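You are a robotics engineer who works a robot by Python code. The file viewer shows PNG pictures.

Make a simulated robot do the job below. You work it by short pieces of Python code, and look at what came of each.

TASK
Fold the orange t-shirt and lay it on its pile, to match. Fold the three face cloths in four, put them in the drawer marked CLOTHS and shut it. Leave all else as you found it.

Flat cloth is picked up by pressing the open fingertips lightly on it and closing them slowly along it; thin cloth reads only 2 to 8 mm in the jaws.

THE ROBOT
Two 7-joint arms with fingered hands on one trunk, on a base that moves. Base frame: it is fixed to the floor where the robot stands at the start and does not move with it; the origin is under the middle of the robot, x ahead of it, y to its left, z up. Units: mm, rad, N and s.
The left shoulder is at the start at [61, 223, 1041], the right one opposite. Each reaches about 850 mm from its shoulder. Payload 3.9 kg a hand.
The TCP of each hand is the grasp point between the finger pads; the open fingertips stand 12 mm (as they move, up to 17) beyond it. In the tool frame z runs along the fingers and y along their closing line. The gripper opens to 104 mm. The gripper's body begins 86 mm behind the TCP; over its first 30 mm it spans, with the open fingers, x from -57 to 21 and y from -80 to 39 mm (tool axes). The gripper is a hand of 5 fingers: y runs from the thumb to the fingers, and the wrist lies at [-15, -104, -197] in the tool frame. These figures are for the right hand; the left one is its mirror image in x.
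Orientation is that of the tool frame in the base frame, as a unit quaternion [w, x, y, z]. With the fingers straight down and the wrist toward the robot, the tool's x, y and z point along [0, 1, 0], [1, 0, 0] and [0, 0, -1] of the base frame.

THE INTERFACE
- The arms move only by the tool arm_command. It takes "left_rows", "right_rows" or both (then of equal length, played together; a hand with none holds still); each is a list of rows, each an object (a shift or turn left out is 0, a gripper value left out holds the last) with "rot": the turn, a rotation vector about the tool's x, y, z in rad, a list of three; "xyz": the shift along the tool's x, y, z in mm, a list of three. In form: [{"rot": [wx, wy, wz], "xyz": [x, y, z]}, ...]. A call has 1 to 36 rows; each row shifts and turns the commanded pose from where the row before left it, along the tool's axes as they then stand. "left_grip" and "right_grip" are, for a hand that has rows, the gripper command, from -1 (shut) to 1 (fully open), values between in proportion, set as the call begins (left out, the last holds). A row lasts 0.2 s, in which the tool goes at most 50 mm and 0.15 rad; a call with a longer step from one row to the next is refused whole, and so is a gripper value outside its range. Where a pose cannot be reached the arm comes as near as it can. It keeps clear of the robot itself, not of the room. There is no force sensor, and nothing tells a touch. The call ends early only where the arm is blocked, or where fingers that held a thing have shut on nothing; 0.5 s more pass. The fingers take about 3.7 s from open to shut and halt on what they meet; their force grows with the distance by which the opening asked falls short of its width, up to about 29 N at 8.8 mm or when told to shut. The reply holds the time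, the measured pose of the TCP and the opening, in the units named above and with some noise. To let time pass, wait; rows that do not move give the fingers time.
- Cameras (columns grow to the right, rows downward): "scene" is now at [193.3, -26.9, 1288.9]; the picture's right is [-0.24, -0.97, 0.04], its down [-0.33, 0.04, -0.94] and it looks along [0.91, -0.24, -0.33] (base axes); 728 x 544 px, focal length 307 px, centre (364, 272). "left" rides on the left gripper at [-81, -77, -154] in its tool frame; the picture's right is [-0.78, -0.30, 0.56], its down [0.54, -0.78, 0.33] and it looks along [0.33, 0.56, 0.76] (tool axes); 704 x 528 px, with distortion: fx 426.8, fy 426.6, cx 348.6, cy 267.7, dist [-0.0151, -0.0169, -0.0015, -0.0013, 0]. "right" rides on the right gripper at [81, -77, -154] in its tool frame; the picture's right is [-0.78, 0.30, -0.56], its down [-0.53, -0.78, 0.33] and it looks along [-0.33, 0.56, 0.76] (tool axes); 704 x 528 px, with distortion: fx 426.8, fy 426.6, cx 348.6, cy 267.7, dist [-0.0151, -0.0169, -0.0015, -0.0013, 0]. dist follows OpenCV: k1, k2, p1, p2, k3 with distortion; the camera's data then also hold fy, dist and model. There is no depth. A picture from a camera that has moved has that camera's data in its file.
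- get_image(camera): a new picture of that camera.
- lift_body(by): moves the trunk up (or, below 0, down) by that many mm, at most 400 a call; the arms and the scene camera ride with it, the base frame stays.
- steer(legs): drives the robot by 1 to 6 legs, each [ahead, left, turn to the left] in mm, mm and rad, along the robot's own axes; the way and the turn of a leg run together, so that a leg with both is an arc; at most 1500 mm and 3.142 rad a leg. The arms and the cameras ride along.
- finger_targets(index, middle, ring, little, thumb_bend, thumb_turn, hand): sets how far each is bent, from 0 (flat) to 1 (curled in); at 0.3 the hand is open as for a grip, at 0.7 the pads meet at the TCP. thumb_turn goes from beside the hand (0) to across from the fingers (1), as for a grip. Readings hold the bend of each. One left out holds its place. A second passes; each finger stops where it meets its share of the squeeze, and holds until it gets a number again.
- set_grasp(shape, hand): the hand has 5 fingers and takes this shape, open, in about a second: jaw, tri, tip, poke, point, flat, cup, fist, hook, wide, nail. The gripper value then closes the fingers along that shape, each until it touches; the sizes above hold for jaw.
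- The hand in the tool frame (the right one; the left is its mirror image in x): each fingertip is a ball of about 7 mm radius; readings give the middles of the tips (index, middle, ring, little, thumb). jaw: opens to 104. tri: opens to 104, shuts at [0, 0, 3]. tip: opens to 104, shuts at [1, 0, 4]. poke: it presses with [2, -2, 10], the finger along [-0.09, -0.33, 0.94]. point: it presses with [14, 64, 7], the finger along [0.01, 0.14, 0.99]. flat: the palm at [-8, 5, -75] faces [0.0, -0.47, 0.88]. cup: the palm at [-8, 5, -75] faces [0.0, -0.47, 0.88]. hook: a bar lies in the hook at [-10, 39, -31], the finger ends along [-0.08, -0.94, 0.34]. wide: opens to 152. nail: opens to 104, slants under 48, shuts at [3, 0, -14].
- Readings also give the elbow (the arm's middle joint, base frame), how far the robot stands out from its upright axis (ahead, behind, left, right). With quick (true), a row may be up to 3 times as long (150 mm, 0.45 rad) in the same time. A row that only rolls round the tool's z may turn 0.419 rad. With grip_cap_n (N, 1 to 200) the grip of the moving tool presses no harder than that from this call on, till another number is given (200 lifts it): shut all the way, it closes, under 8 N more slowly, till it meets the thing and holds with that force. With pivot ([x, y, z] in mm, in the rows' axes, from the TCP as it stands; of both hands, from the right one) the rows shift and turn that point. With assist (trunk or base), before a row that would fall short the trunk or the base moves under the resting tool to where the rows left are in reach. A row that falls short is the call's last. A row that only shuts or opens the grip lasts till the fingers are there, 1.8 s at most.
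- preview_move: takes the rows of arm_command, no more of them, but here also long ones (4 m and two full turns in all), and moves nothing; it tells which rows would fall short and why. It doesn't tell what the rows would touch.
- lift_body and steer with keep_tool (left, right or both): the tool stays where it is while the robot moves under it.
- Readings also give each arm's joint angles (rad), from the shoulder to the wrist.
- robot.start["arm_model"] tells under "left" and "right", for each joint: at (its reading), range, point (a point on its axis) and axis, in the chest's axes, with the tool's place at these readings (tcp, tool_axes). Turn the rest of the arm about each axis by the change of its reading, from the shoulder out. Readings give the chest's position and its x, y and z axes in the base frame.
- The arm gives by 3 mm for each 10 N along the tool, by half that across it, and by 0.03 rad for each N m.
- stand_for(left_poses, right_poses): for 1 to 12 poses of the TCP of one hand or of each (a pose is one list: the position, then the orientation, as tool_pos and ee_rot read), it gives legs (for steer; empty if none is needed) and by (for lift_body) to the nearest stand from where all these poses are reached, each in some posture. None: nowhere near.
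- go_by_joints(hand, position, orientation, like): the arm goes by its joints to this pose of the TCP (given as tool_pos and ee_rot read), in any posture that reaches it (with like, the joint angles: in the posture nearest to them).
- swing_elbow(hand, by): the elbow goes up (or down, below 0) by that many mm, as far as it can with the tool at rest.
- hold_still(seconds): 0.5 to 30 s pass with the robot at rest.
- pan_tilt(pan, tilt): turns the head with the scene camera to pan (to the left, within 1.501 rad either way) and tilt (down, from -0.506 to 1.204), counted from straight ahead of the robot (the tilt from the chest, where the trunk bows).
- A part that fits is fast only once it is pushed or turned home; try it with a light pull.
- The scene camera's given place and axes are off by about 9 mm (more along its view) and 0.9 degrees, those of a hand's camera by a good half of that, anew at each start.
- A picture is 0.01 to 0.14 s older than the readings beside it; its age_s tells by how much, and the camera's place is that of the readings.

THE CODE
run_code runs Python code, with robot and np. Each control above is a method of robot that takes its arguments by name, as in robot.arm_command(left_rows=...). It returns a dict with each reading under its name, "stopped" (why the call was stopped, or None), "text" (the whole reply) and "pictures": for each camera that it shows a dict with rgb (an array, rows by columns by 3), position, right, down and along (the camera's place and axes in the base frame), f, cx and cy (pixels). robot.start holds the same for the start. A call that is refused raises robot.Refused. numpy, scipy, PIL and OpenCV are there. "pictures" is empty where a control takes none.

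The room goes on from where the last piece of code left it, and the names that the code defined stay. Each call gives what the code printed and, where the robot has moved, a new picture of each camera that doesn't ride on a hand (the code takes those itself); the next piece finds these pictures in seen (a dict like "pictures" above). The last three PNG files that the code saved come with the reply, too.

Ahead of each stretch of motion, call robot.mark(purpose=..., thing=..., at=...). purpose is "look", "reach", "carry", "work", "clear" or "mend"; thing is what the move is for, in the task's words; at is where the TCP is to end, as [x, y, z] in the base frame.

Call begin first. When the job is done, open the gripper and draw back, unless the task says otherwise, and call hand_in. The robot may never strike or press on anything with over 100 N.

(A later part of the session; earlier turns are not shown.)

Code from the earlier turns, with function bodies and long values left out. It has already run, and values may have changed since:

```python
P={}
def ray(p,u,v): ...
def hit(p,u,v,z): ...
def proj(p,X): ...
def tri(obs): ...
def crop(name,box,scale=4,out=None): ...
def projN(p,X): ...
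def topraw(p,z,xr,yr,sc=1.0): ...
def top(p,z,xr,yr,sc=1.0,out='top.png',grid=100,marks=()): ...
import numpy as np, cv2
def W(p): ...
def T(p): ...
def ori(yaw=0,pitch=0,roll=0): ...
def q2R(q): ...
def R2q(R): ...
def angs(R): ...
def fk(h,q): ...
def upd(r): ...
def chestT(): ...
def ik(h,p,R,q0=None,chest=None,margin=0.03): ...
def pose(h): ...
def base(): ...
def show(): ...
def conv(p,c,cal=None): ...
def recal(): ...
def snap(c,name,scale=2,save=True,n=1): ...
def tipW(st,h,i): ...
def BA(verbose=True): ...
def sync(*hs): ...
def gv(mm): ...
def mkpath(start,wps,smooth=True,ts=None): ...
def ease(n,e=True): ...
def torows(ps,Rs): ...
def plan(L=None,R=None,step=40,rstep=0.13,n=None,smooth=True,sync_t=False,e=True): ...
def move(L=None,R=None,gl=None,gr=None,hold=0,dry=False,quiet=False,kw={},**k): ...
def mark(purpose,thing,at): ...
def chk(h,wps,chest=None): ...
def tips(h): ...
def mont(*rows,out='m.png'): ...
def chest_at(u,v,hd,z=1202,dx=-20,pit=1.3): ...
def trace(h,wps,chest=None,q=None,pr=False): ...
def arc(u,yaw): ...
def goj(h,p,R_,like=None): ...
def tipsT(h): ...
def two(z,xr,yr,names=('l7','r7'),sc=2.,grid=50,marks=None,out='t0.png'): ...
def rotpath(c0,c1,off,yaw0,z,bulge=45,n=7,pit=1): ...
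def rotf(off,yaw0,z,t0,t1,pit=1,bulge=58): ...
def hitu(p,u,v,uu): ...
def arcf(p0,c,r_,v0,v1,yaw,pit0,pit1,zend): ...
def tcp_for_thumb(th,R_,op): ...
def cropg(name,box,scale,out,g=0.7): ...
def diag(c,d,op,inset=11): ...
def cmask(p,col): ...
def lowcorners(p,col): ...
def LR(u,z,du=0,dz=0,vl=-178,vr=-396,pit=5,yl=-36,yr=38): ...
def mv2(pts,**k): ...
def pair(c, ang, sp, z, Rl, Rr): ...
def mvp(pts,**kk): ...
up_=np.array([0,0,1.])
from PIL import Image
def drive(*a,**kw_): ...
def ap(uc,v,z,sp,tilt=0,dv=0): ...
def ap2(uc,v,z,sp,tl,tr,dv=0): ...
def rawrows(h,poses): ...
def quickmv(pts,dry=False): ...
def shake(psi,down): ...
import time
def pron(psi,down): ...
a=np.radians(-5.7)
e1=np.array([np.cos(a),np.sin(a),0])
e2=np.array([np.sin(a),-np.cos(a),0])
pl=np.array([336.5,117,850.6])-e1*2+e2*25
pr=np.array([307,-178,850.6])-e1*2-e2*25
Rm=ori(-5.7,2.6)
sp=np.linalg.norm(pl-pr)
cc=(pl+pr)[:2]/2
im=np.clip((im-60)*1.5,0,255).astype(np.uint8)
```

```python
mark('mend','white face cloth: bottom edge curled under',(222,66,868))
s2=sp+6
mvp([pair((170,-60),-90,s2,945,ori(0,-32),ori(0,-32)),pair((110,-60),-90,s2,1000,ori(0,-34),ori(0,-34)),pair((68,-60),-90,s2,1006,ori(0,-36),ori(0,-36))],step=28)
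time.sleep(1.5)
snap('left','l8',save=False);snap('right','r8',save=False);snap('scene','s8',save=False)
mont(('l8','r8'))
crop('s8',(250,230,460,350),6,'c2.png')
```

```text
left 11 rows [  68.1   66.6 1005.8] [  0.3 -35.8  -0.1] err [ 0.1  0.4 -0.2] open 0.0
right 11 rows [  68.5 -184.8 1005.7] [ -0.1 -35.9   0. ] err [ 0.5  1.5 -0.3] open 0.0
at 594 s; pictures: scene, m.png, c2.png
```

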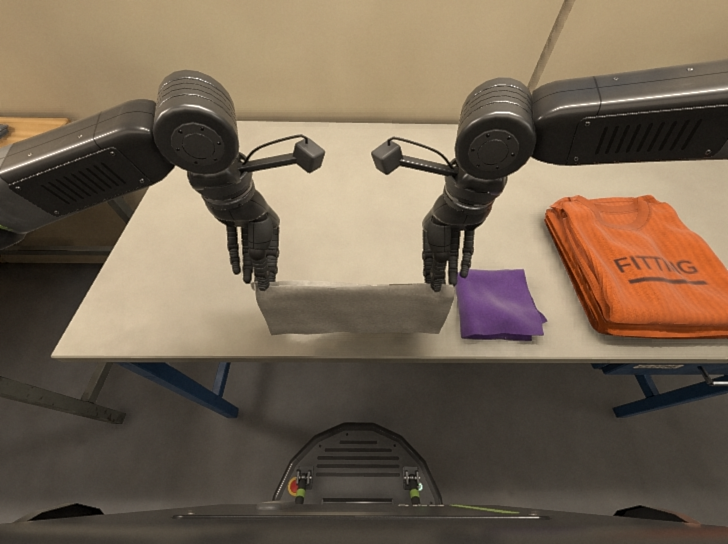

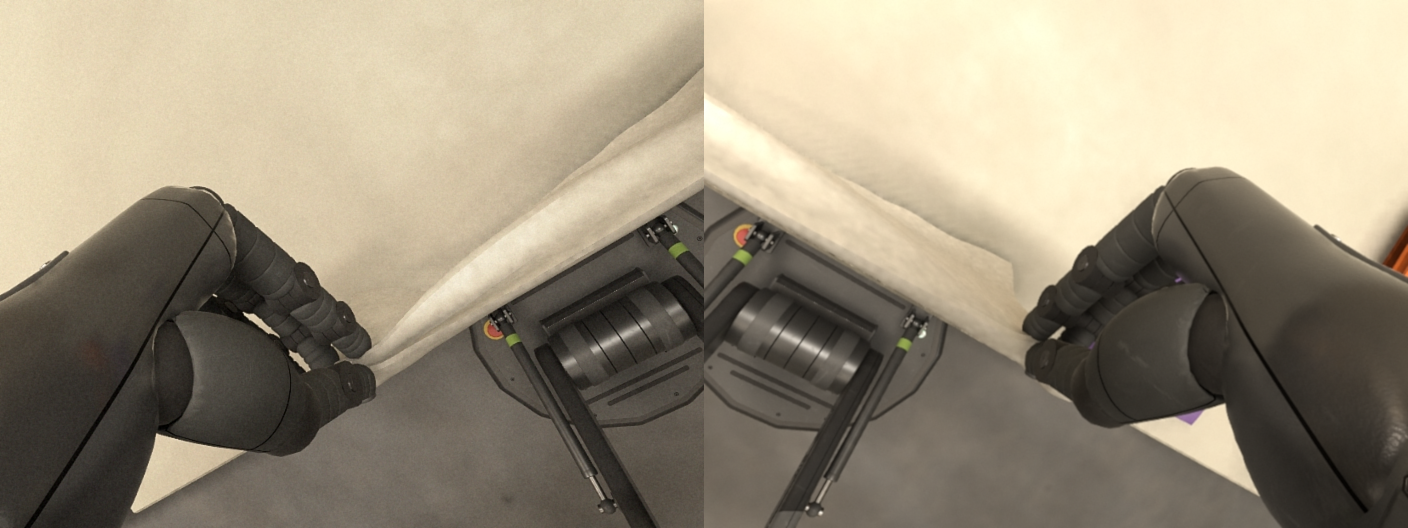

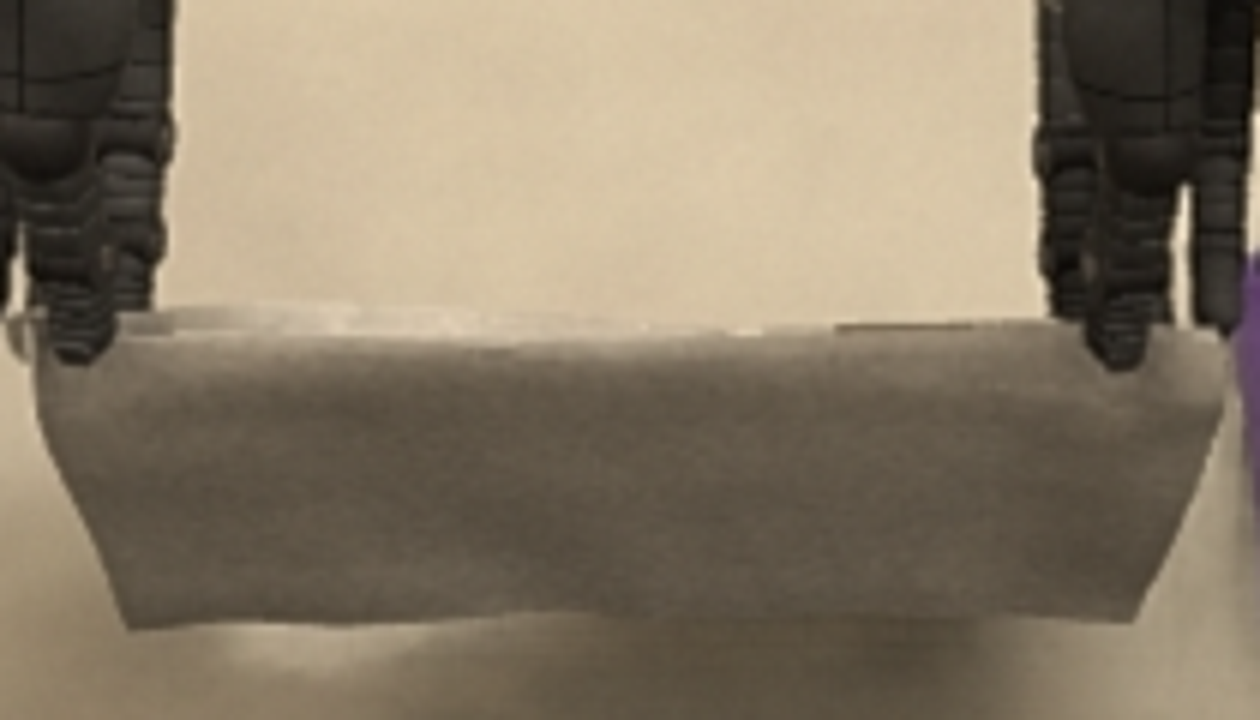

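```python
def pr_(u,z,p): return pair((u,-60),-90,s2,z,ori(0,p),ori(0,p))
quickmv([pr_(160,966,-36),pr_(212,918,-35)])
snap('left','l8',save=False);snap('right','r8',save=False)
mvp([pr_(268,868,-32)],step=24)
snap('left','l7',save=False);snap('right','r7',save=False);snap('scene','s7',save=False,n=4)
mont(('l8','r8'),('l7','r7'))
top(P['s7'],847,(60,320),(-250,130),sc=3,out='t1.png',grid=50)
```

```text
left [212.4  66.2 919.3] [ -0.  -35.4  -0.3] open 0.0 q [1.33, 0.54, -1.36, 1.44, 1.32, -1.6, 0.87] elb [  27.5  300.1 1133. ]
right [ 212.5 -184.   918.5] [  0.1 -35.4   0.1] open 0.0 q [1.74, 0.42, -2.01, 1.42, 1.75, -1.21, 0.94] elb [  51.3 -417.2 1241. ]
base [-273.   -73.2   -0.1] chest [-289.7  -76.1 1204.1] pitch 1.4 trunk [-316.0, 75.0] t 594.5 None
left 5 rows [268.4  66.3 868.1] [ -0.1 -32.   -0.3] err [0.4 0.1 0.1] open 0.0
right 5 rows [ 268.5 -184.   867.5] [ -0.  -32.2   0.1] err [ 0.5  2.2 -0.5] open 0.0
at 596 s; pictures: scene, m.png, t1.png
```

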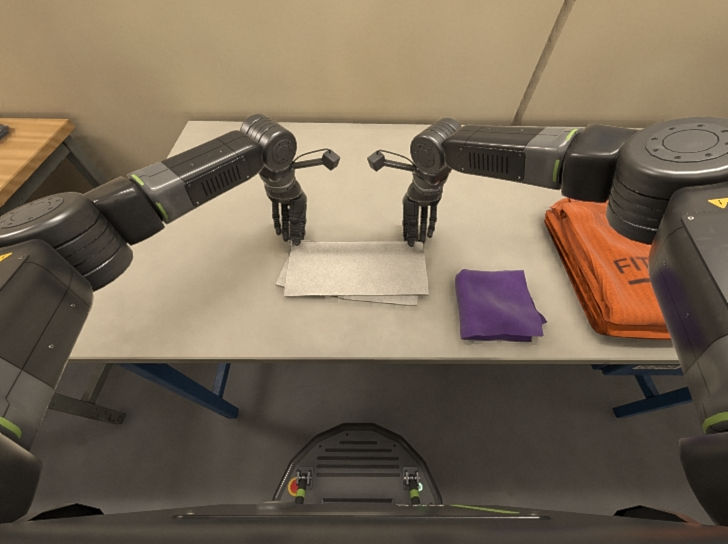

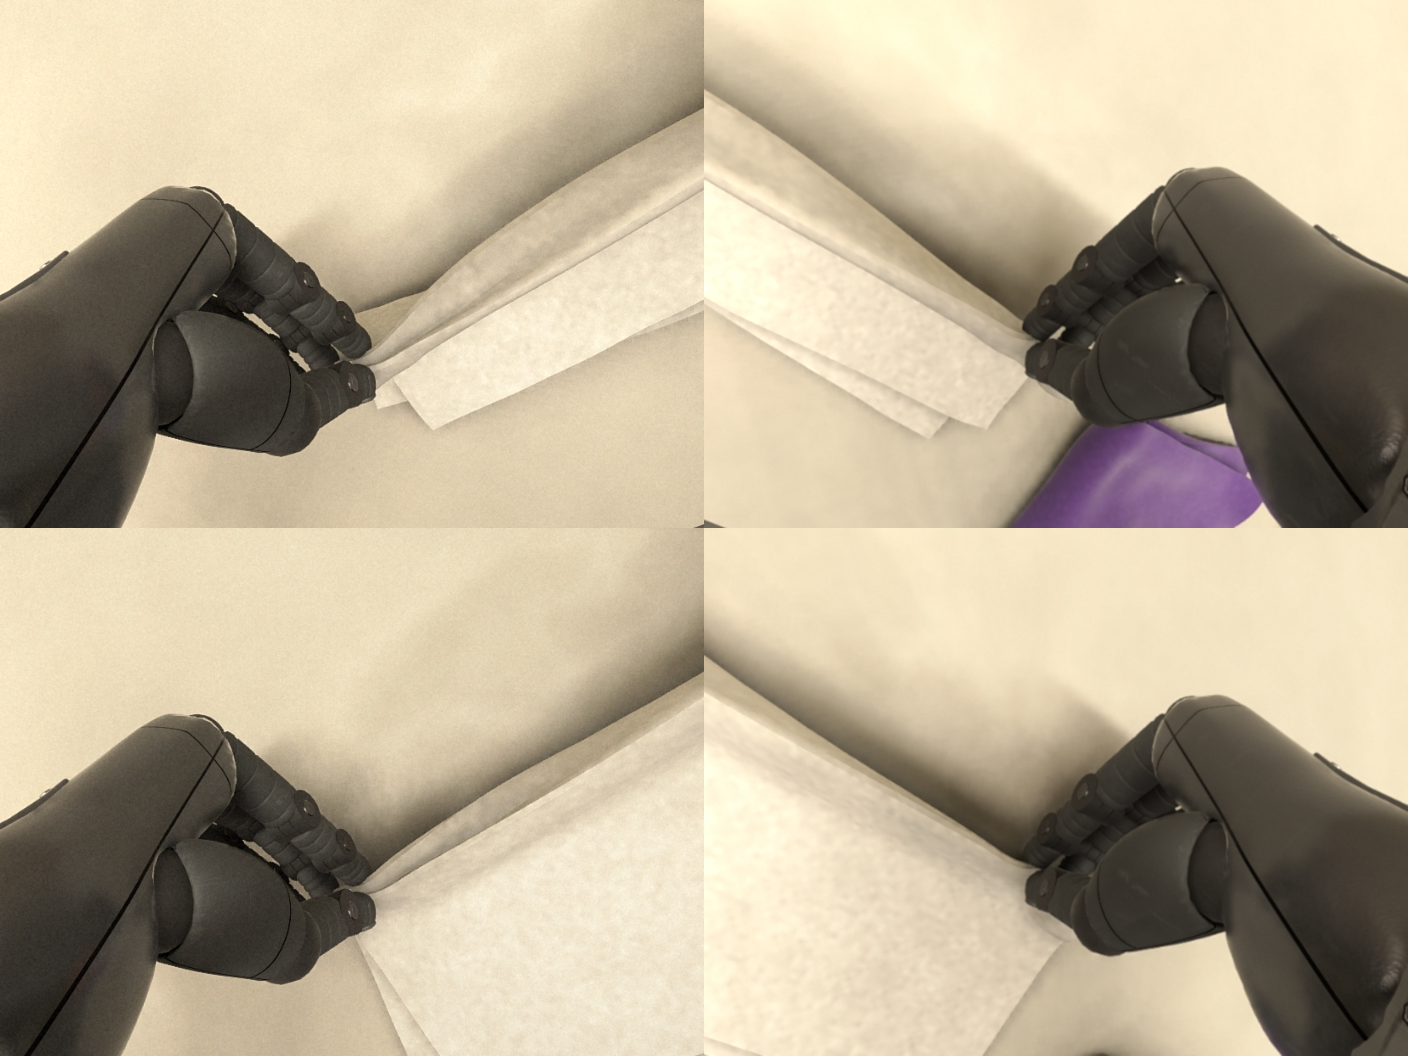

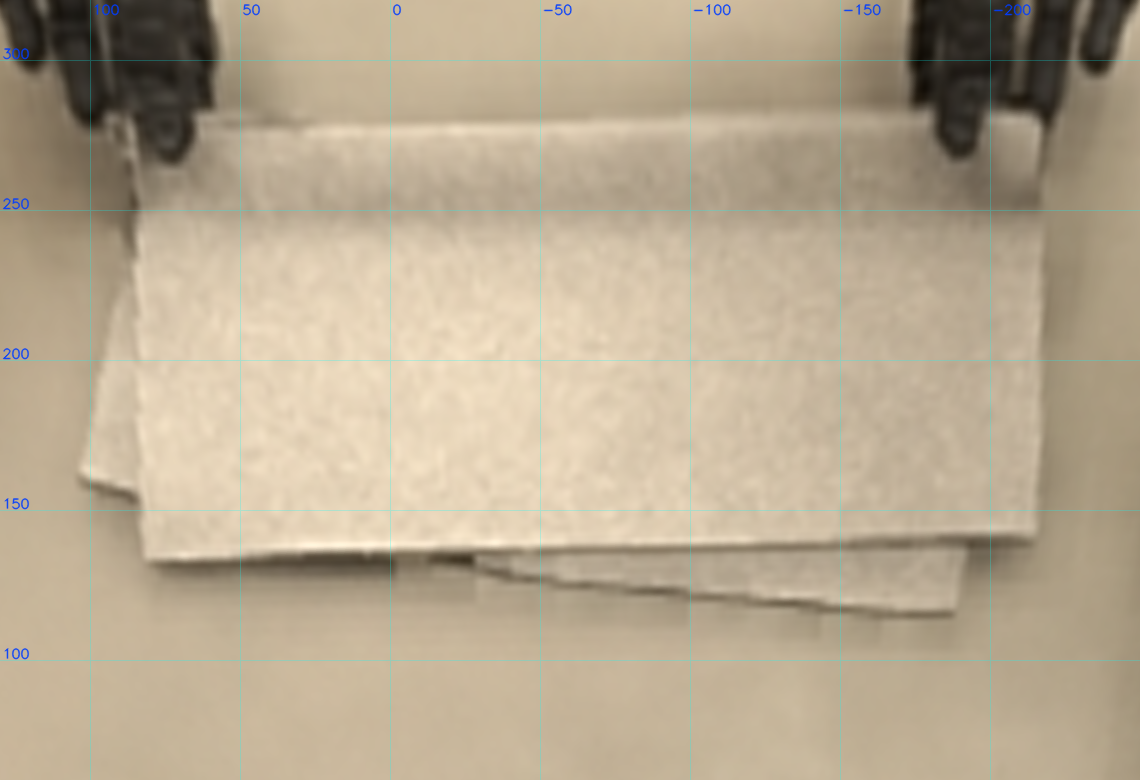

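```python
mark('mend','white face cloth: free the pleat in the left pinch',(268,66,872))
move(L=[((272,66,876),ori(0,-15)),((268,66,895),ori(0,0))],gl=44,n=7)
snap('left','l7',save=False,n=3);snap('right','r7',save=False,n=2);snap('scene','s7',save=False,n=4)
mont(('l7','r7'))
top(P['s7'],847,(60,320),(-250,130),sc=3,out='t1.png',grid=50)
two(860,(180,320),(-60,130),sc=3.5,names=('l7','s7'))
```

```text
left 7 rows [268.9  66.3 895.4] [-0.2  0.1 -0.2] err [0.9 0.3 0.4] open 44.7
at 598 s; pictures: scene, m.png, t1.png, t0.png
```

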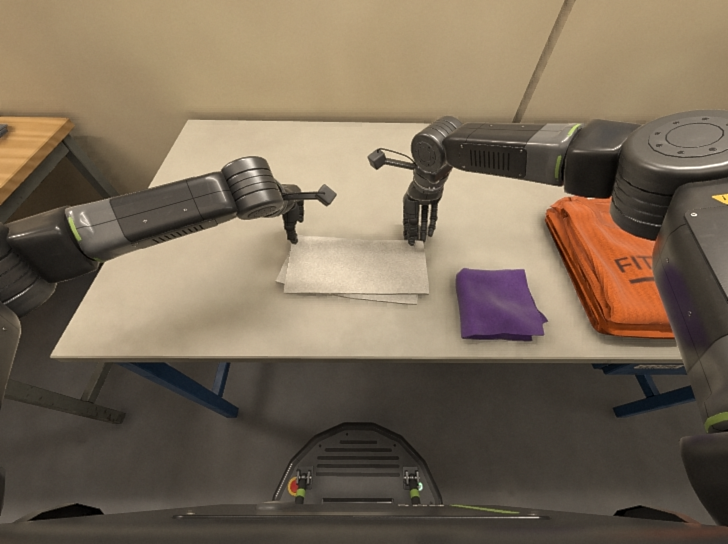

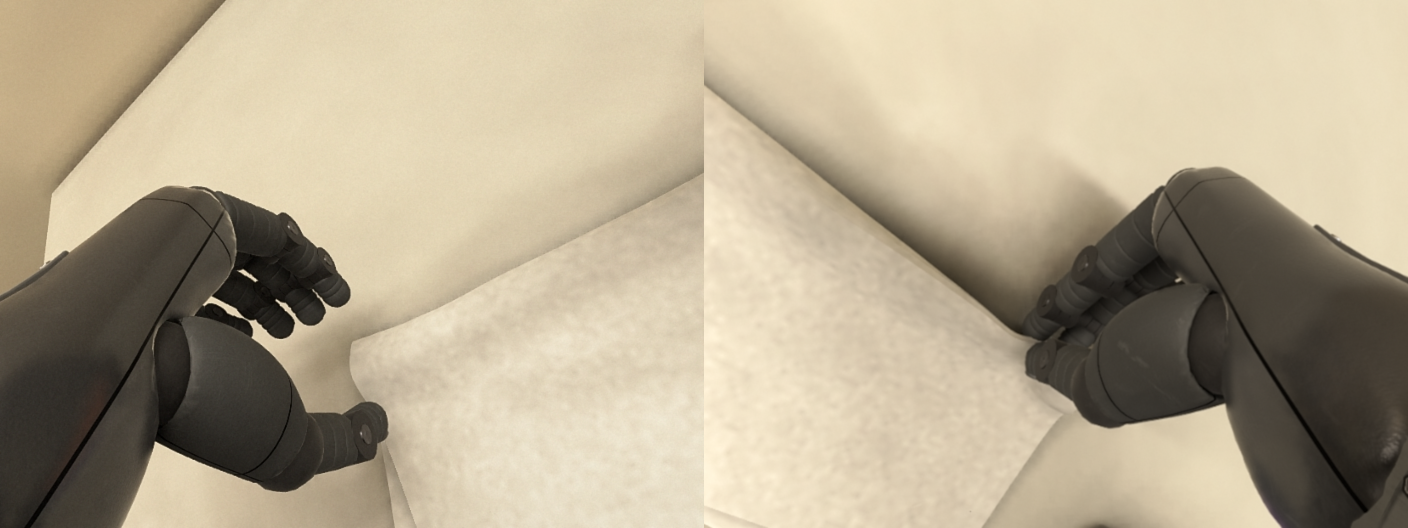

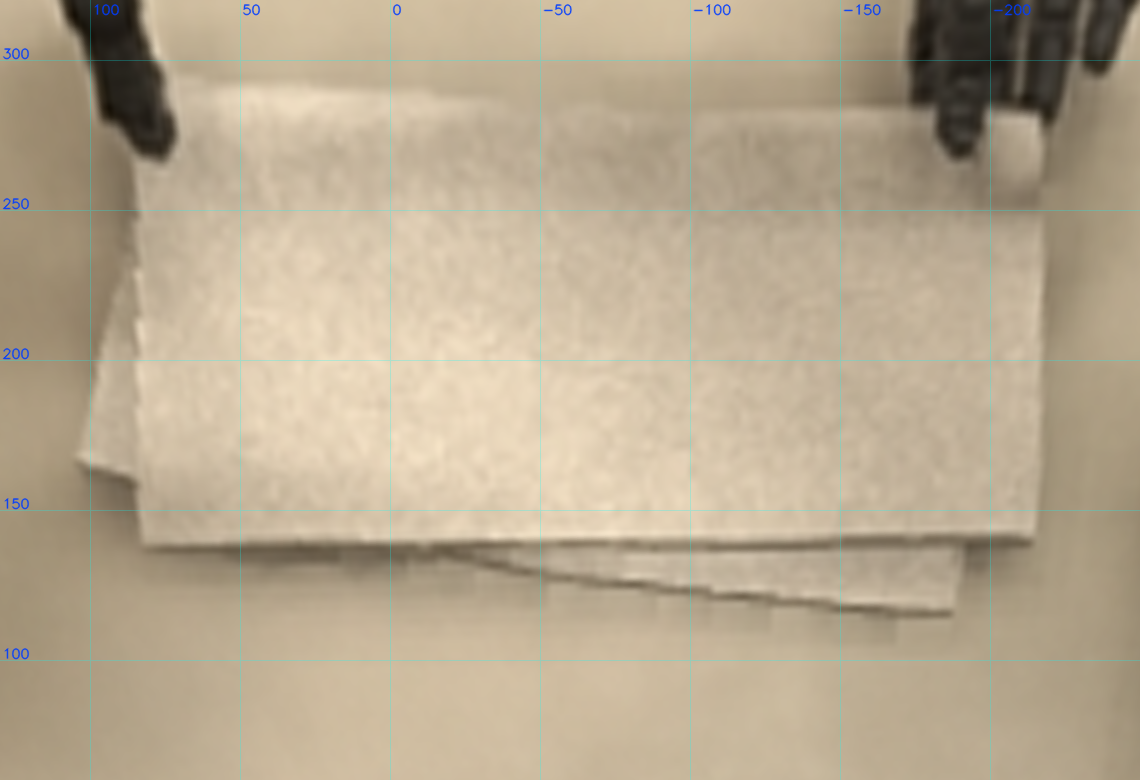

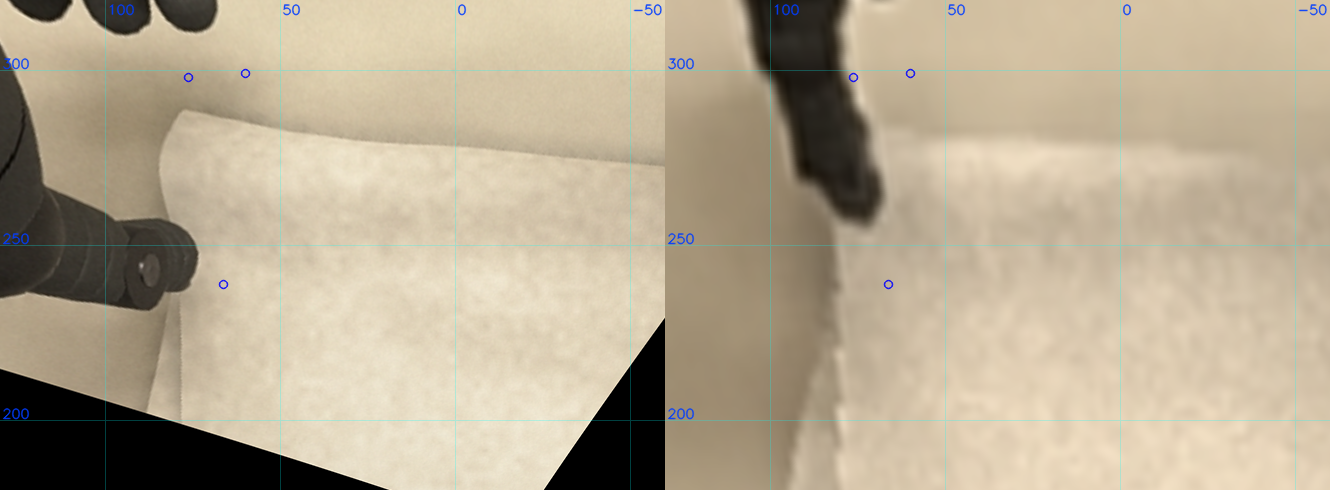

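```python
show()
print(tipsT('left'));print(tipsT('right'))
snap('scene','s');snap('left','l');snap('right','r')
```

```text
left [268.9  66.3 895.4] [-0.2  0.1 -0.2] open 44.7 q [1.24, 0.67, -1.44, 1.75, 0.69, -1.24, 1.18] elb [  -2.   335.8 1111. ]
right [ 268.5 -184.3  867.7] [ -0.  -32.    0.1] open 0.0 q [1.62, 0.31, -2.02, 1.12, 1.73, -1.12, 0.79] elb [  65.1 -381.3 1201. ]
base [-273.2  -73.1   -0.1] chest [-291.1  -75.7 1201.4] pitch 1.4 trunk [-316.0, 75.0] t 598.2 None
[[299.   60.1 891.6]
 [297.9  76.3 891.4]
 [299.   93.6 895.1]
 [300.9 108.6 907.4]
 [238.8  66.2 891.5]]
[[ 269.9 -177.8  863.3]
 [ 267.2 -195.4  863.8]
 [ 268.6 -212.4  868.3]
 [ 275.1 -227.   877.1]
 [ 258.6 -184.7  870.7]]
at 598 s; pictures: s.png, l.png, r.png
```

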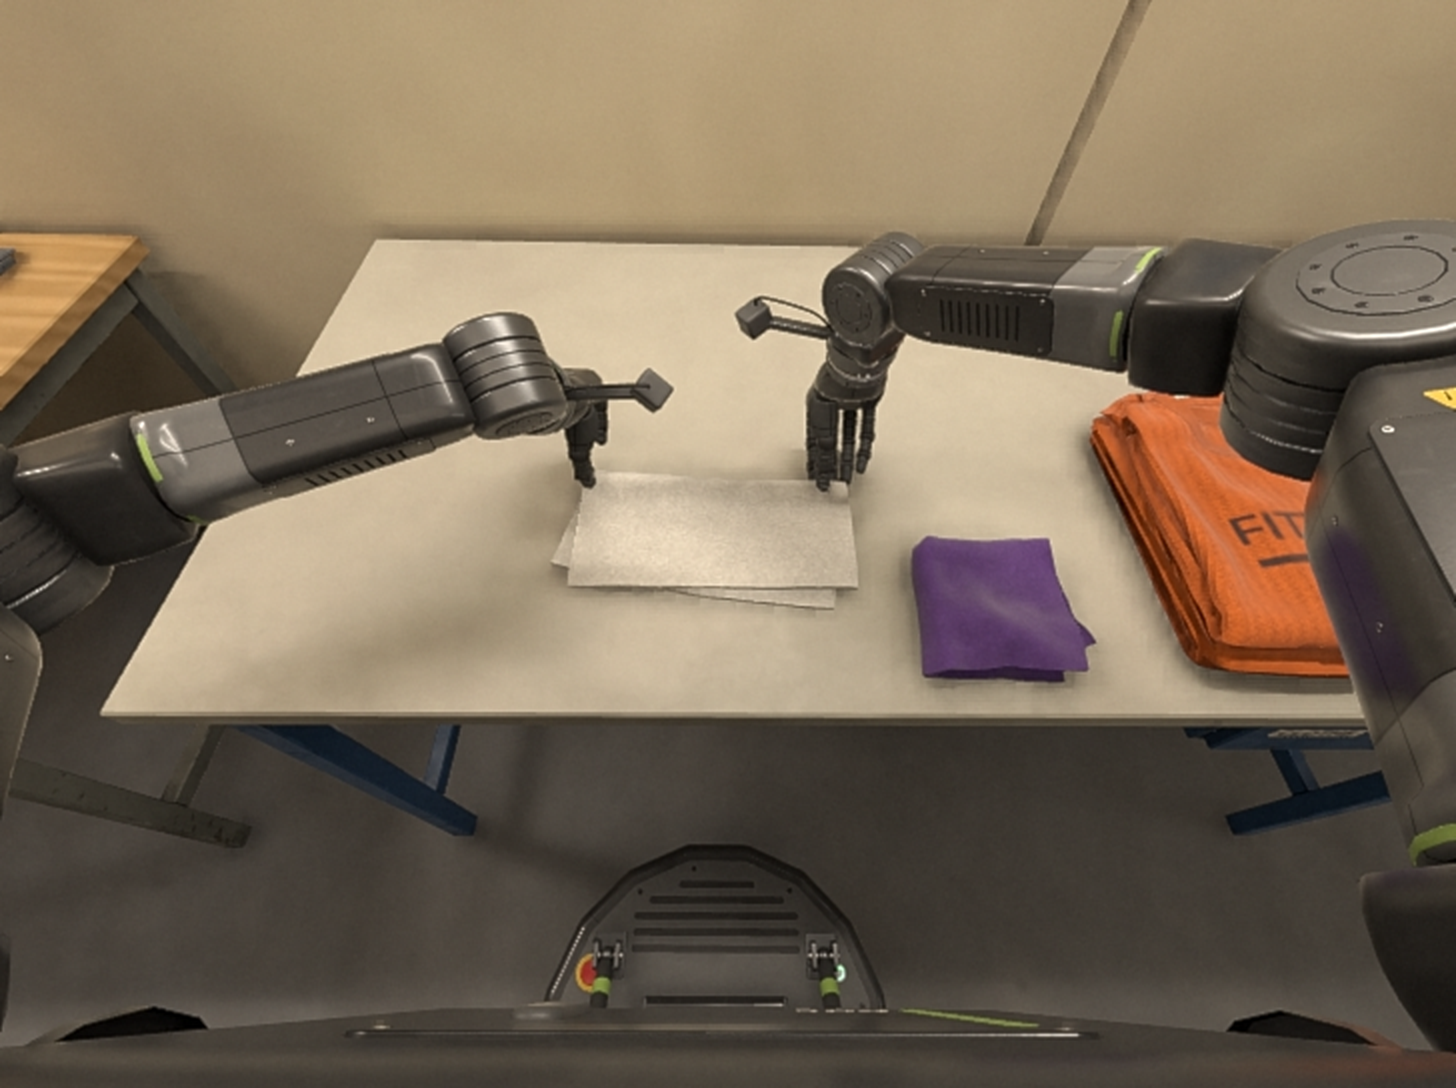

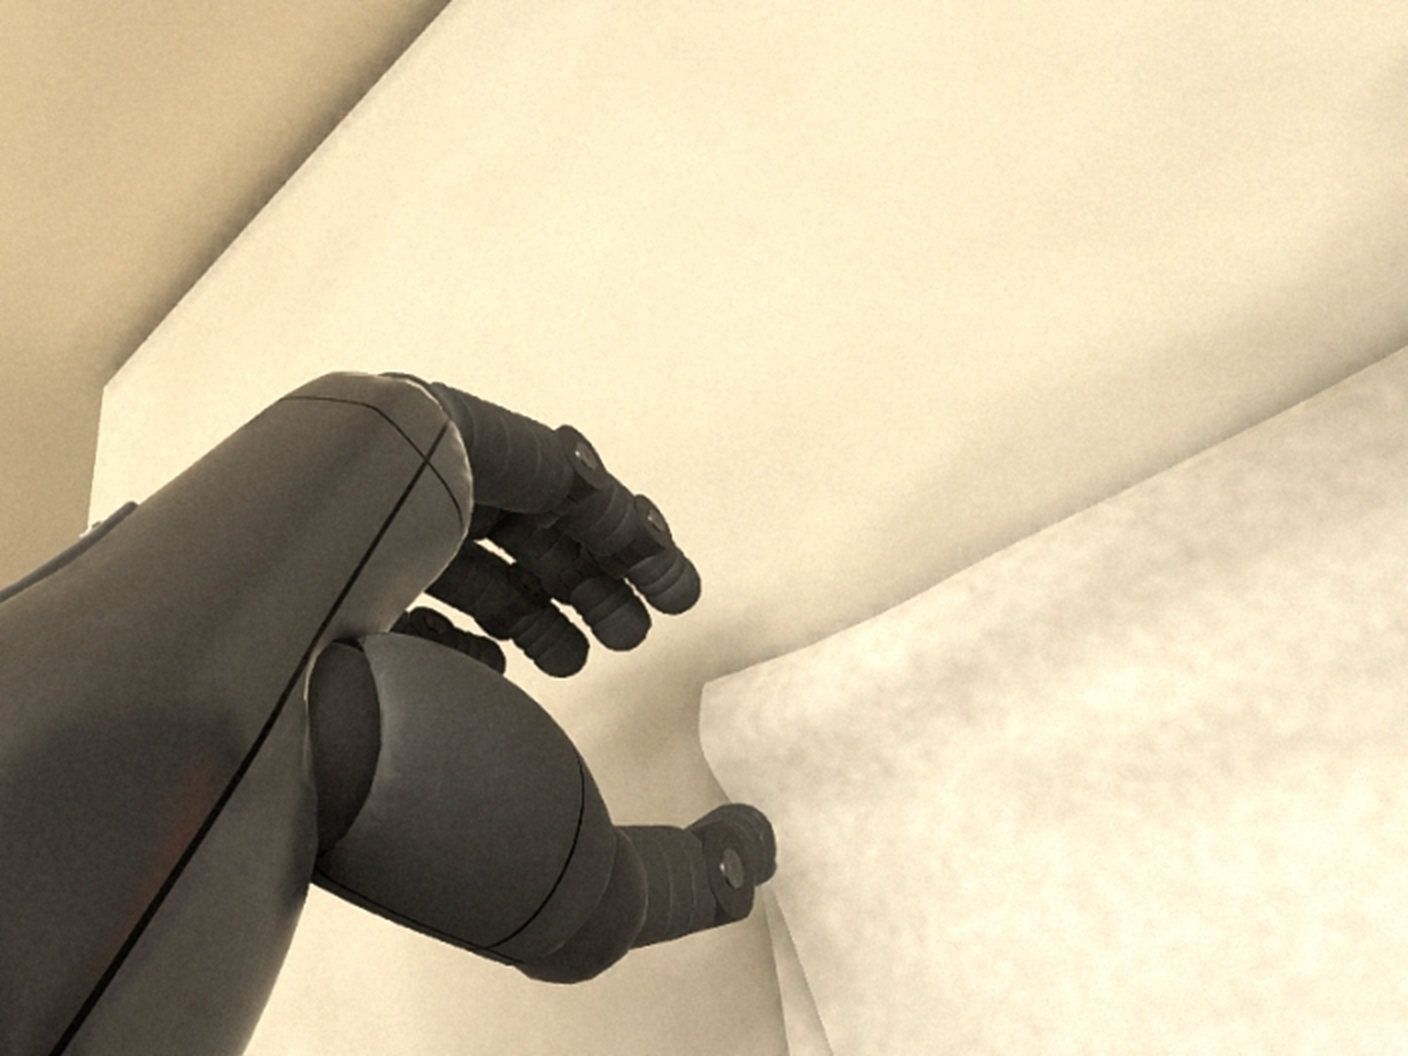

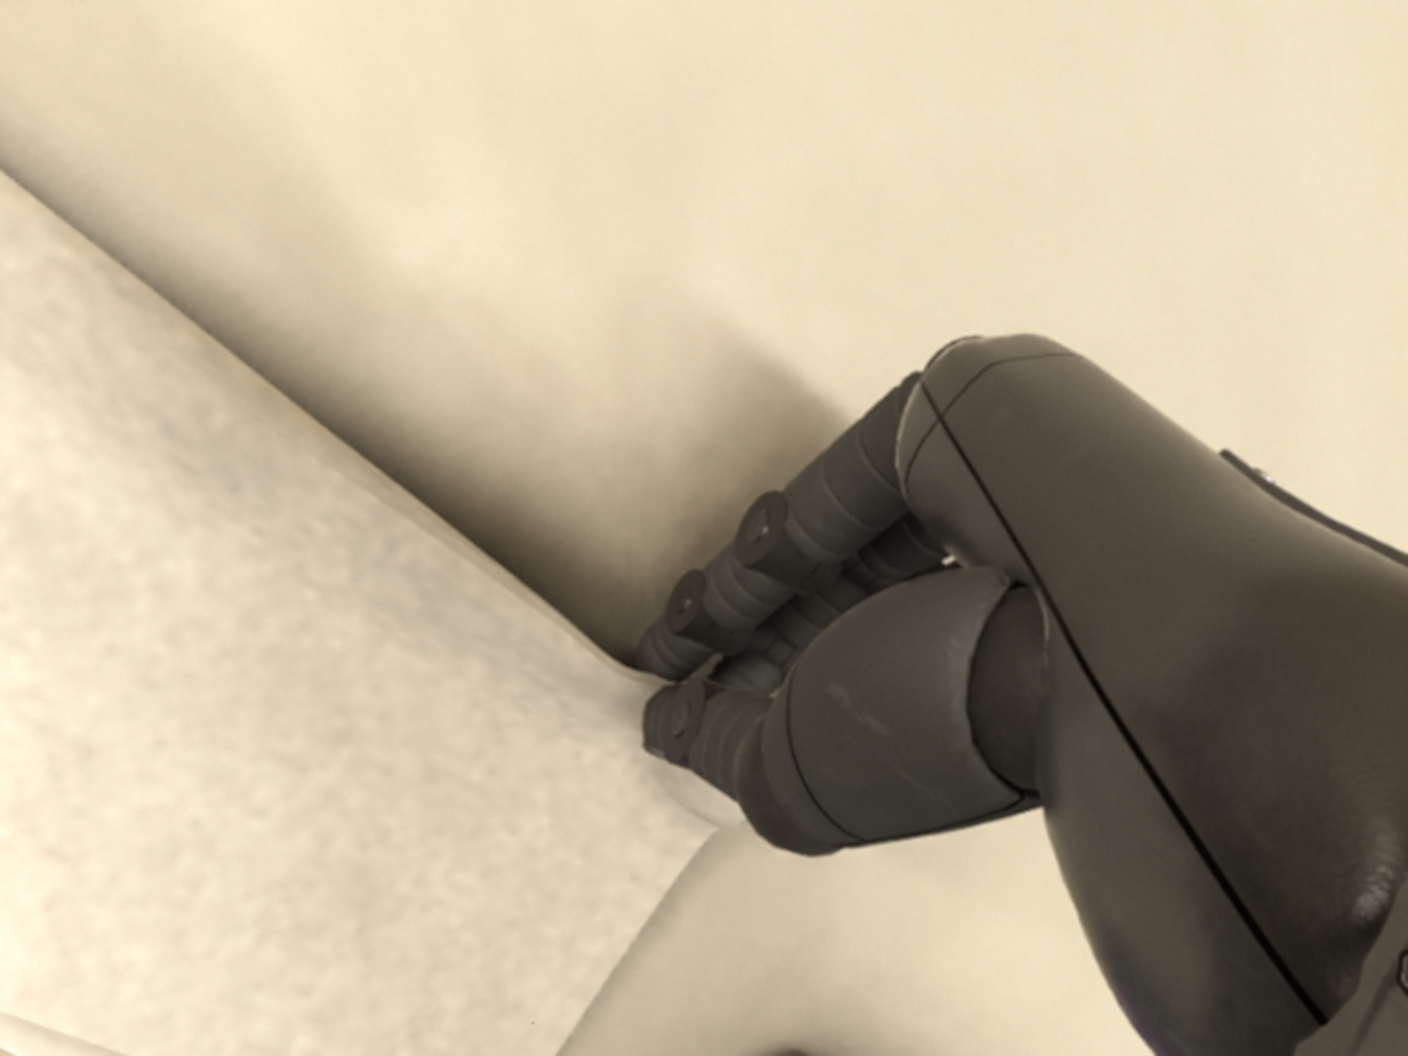

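```python
top(P['s'],847,(80,330),(-260,150),sc=3.0,out='before.png',grid=50)
mark('work','white face cloth',(244,43,861))
move(L=[((232,44,884),ori(0,0)),((226,42,861),ori(0,0))])
snap('left','l0',save=False)
move(L=[((244,43,861),ori(0,0))],n=4)
show();print(tipsT('left'))
snap('scene','s',save=False);snap('left','l')
top(P['s'],847,(80,330),(-260,150),sc=3.0,out='after.png',grid=50)
```

```text
left 2 rows [226.6  42.5 861. ] [-0.   0.  -0.2] err [0.6 0.5 0. ] open 44.7
left 4 rows [244.5  43.1 861.4] [-0.2 -0.1 -0.1] err [0.5 0.1 0.4] open 44.5
left [244.5  43.1 861.4] [-0.2 -0.1 -0.1] open 44.5 q [1.18, 0.64, -1.49, 1.79, 0.6, -1.25, 1.28] elb [  -1.8  325.8 1093. ]
right [ 268.6 -184.4  867.7] [ -0.  -32.    0.1] open 0.0 q [1.62, 0.31, -2.02, 1.12, 1.73, -1.12, 0.79] elb [  64.9 -380.3 1201. ]
base [-273.2  -73.1   -0.1] chest [-291.2  -76.  1202. ] pitch 1.4 trunk [-316.0, 75.0] t 600.0 None
[[274.6  37.  857.5]
 [273.5  53.2 857.3]
 [274.6  70.4 861.1]
 [276.6  85.5 873.4]
 [214.4  43.1 857.5]]
at 600 s; pictures: scene, before.png, l.png, after.png
```

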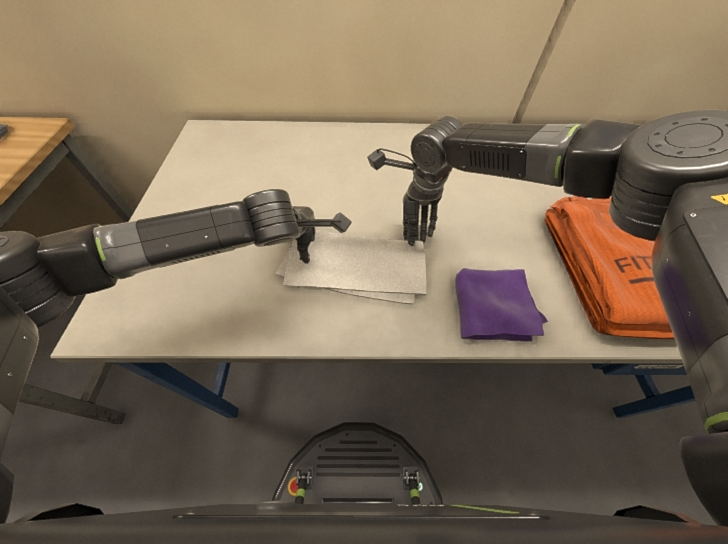

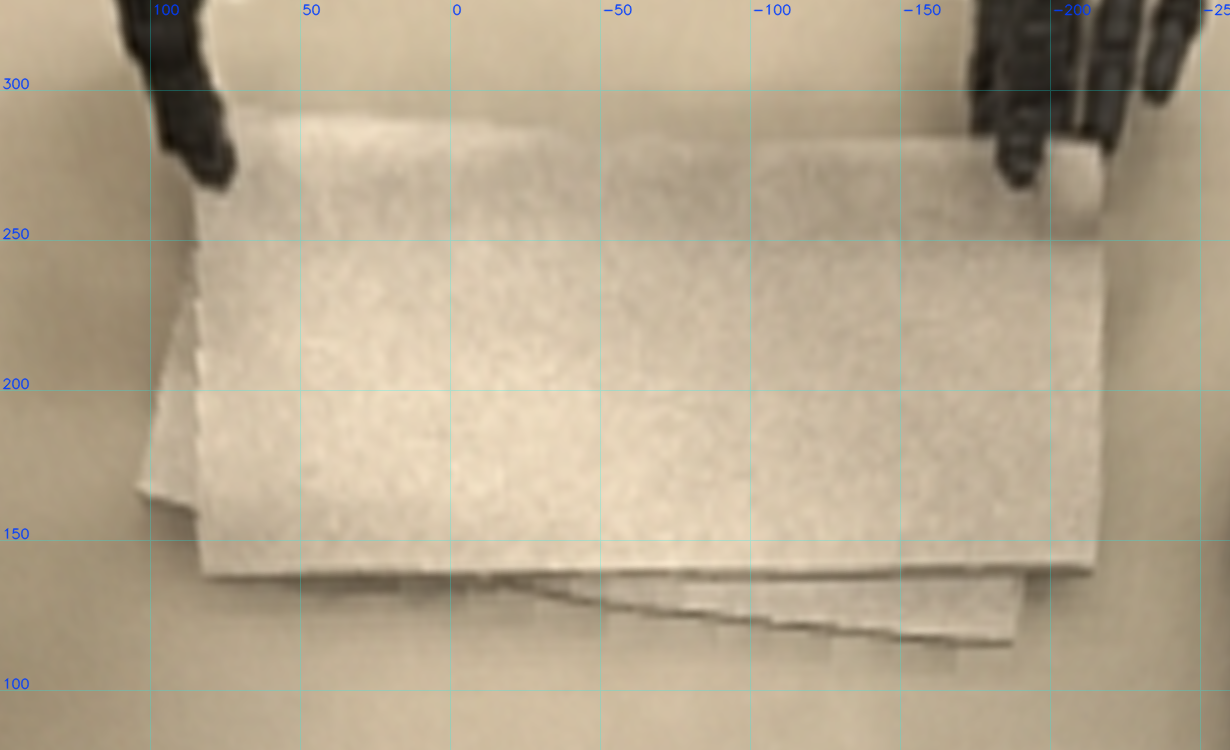

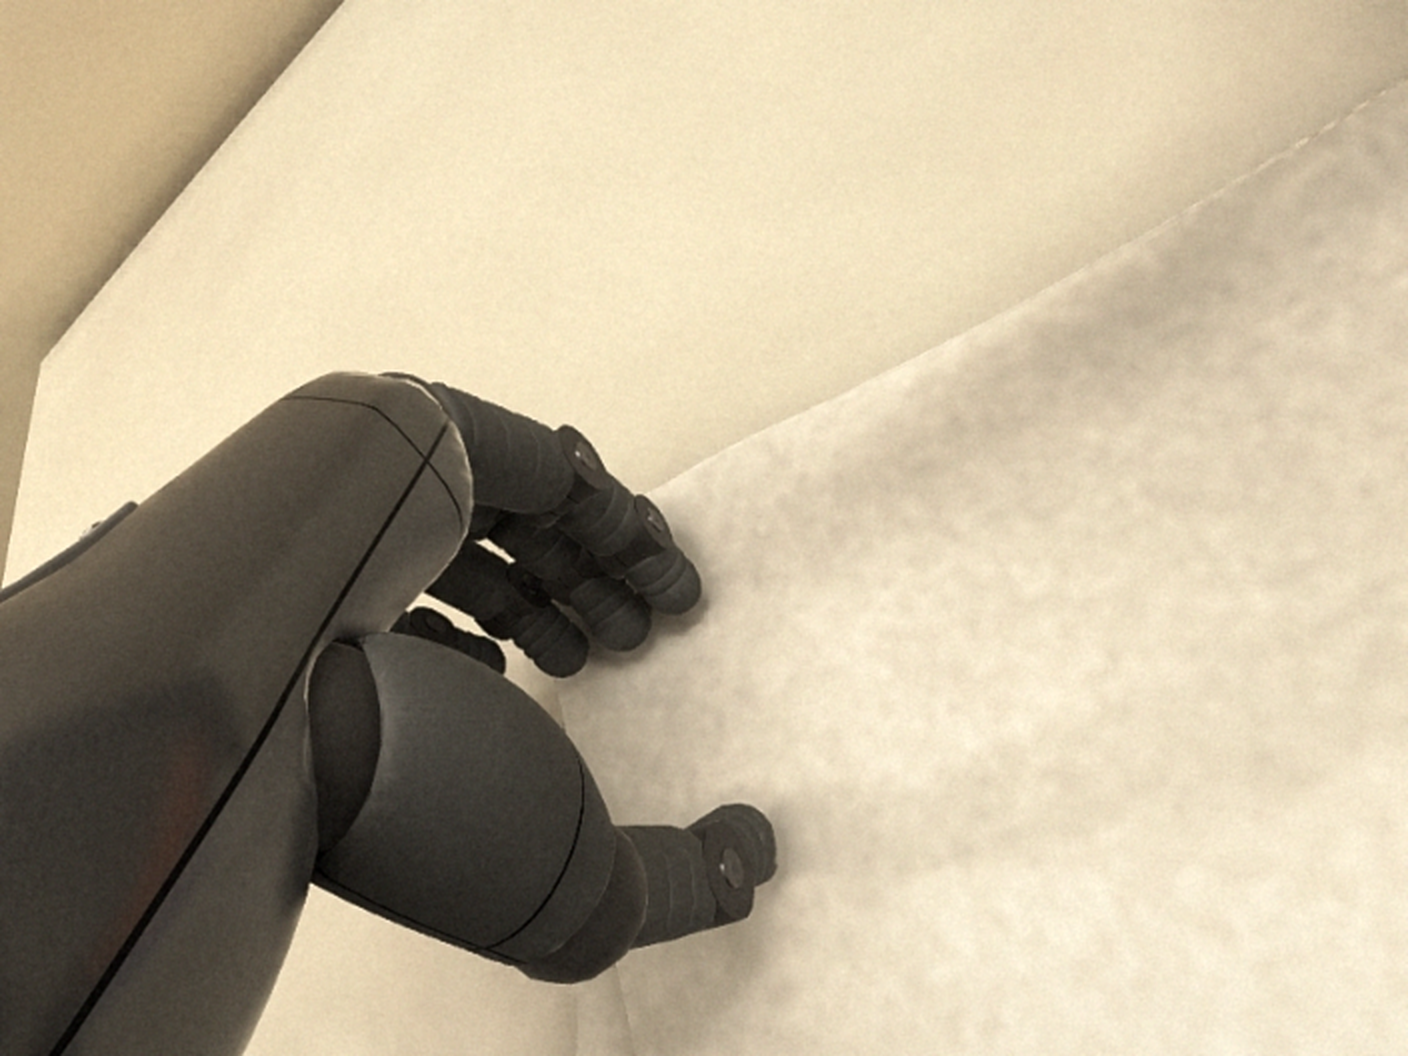

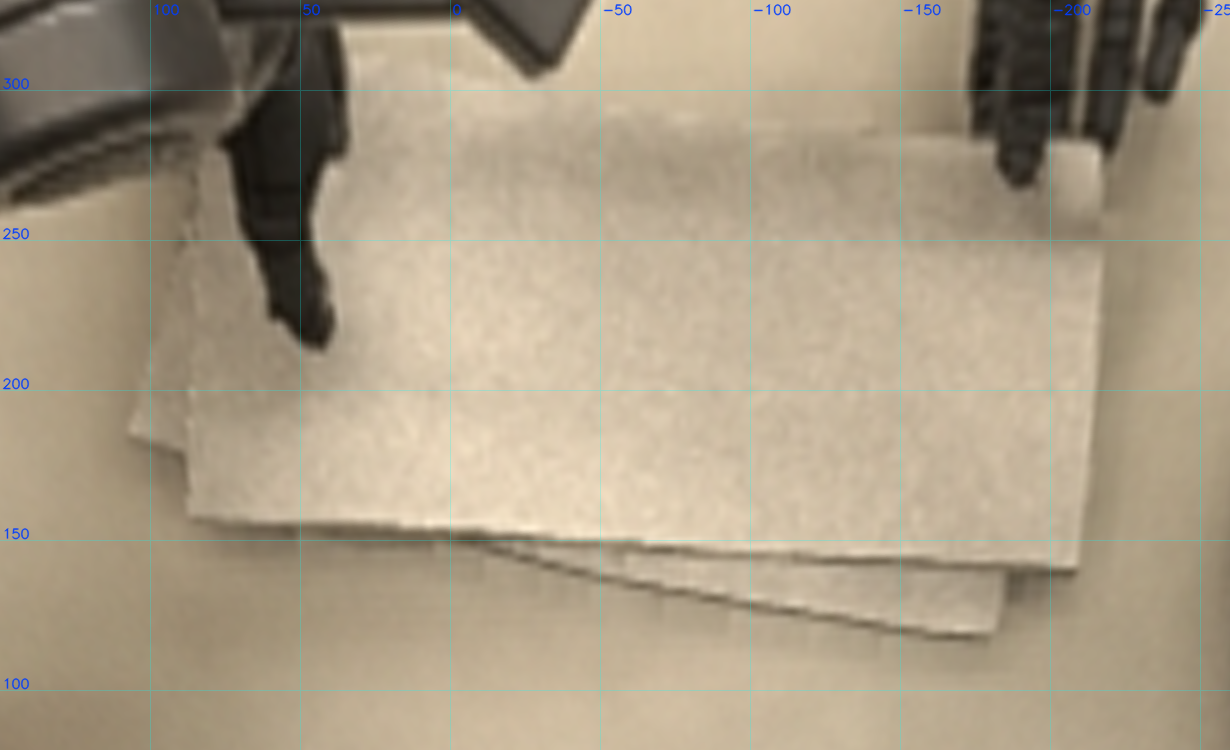

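```python
mark('reach','white face cloth',(282,60,862))
move(L=[((246,45,876),ori(0,0)),((272,58,884),ori(0,0))])
snap('scene','s',save=False);snap('left','l')
top(P['s'],853,(130,350),(-60,150),sc=4.0,out='a.png',grid=25)
top(P['l'],853,(130,350),(-60,150),sc=4.0,out='b.png',grid=25)
mont(('a.png','b.png'))
```

```text
left 1 rows [273.3  57.8 884.6] [-0.2 -0.1 -0.2] err [ 1.3 -0.2  0.6] open 44.5
Traceback (most recent call last):
  File "code166", line 6, in <module>
    mont(('a.png','b.png'))
    ~~~~^^^^^^^^^^^^^^^^^^^
  File "code23", line 7, in mont
    def mont(*rows,out='m.png'): Image.fromarray(np.vstack([np.hstack([P[n]['rgb'] for n in r_]) for r_ in rows])).save(out)
                                                                       ~^^^
KeyError: 'a.png'
at 601 s; pictures: scene, l.png, a.png, b.png
```

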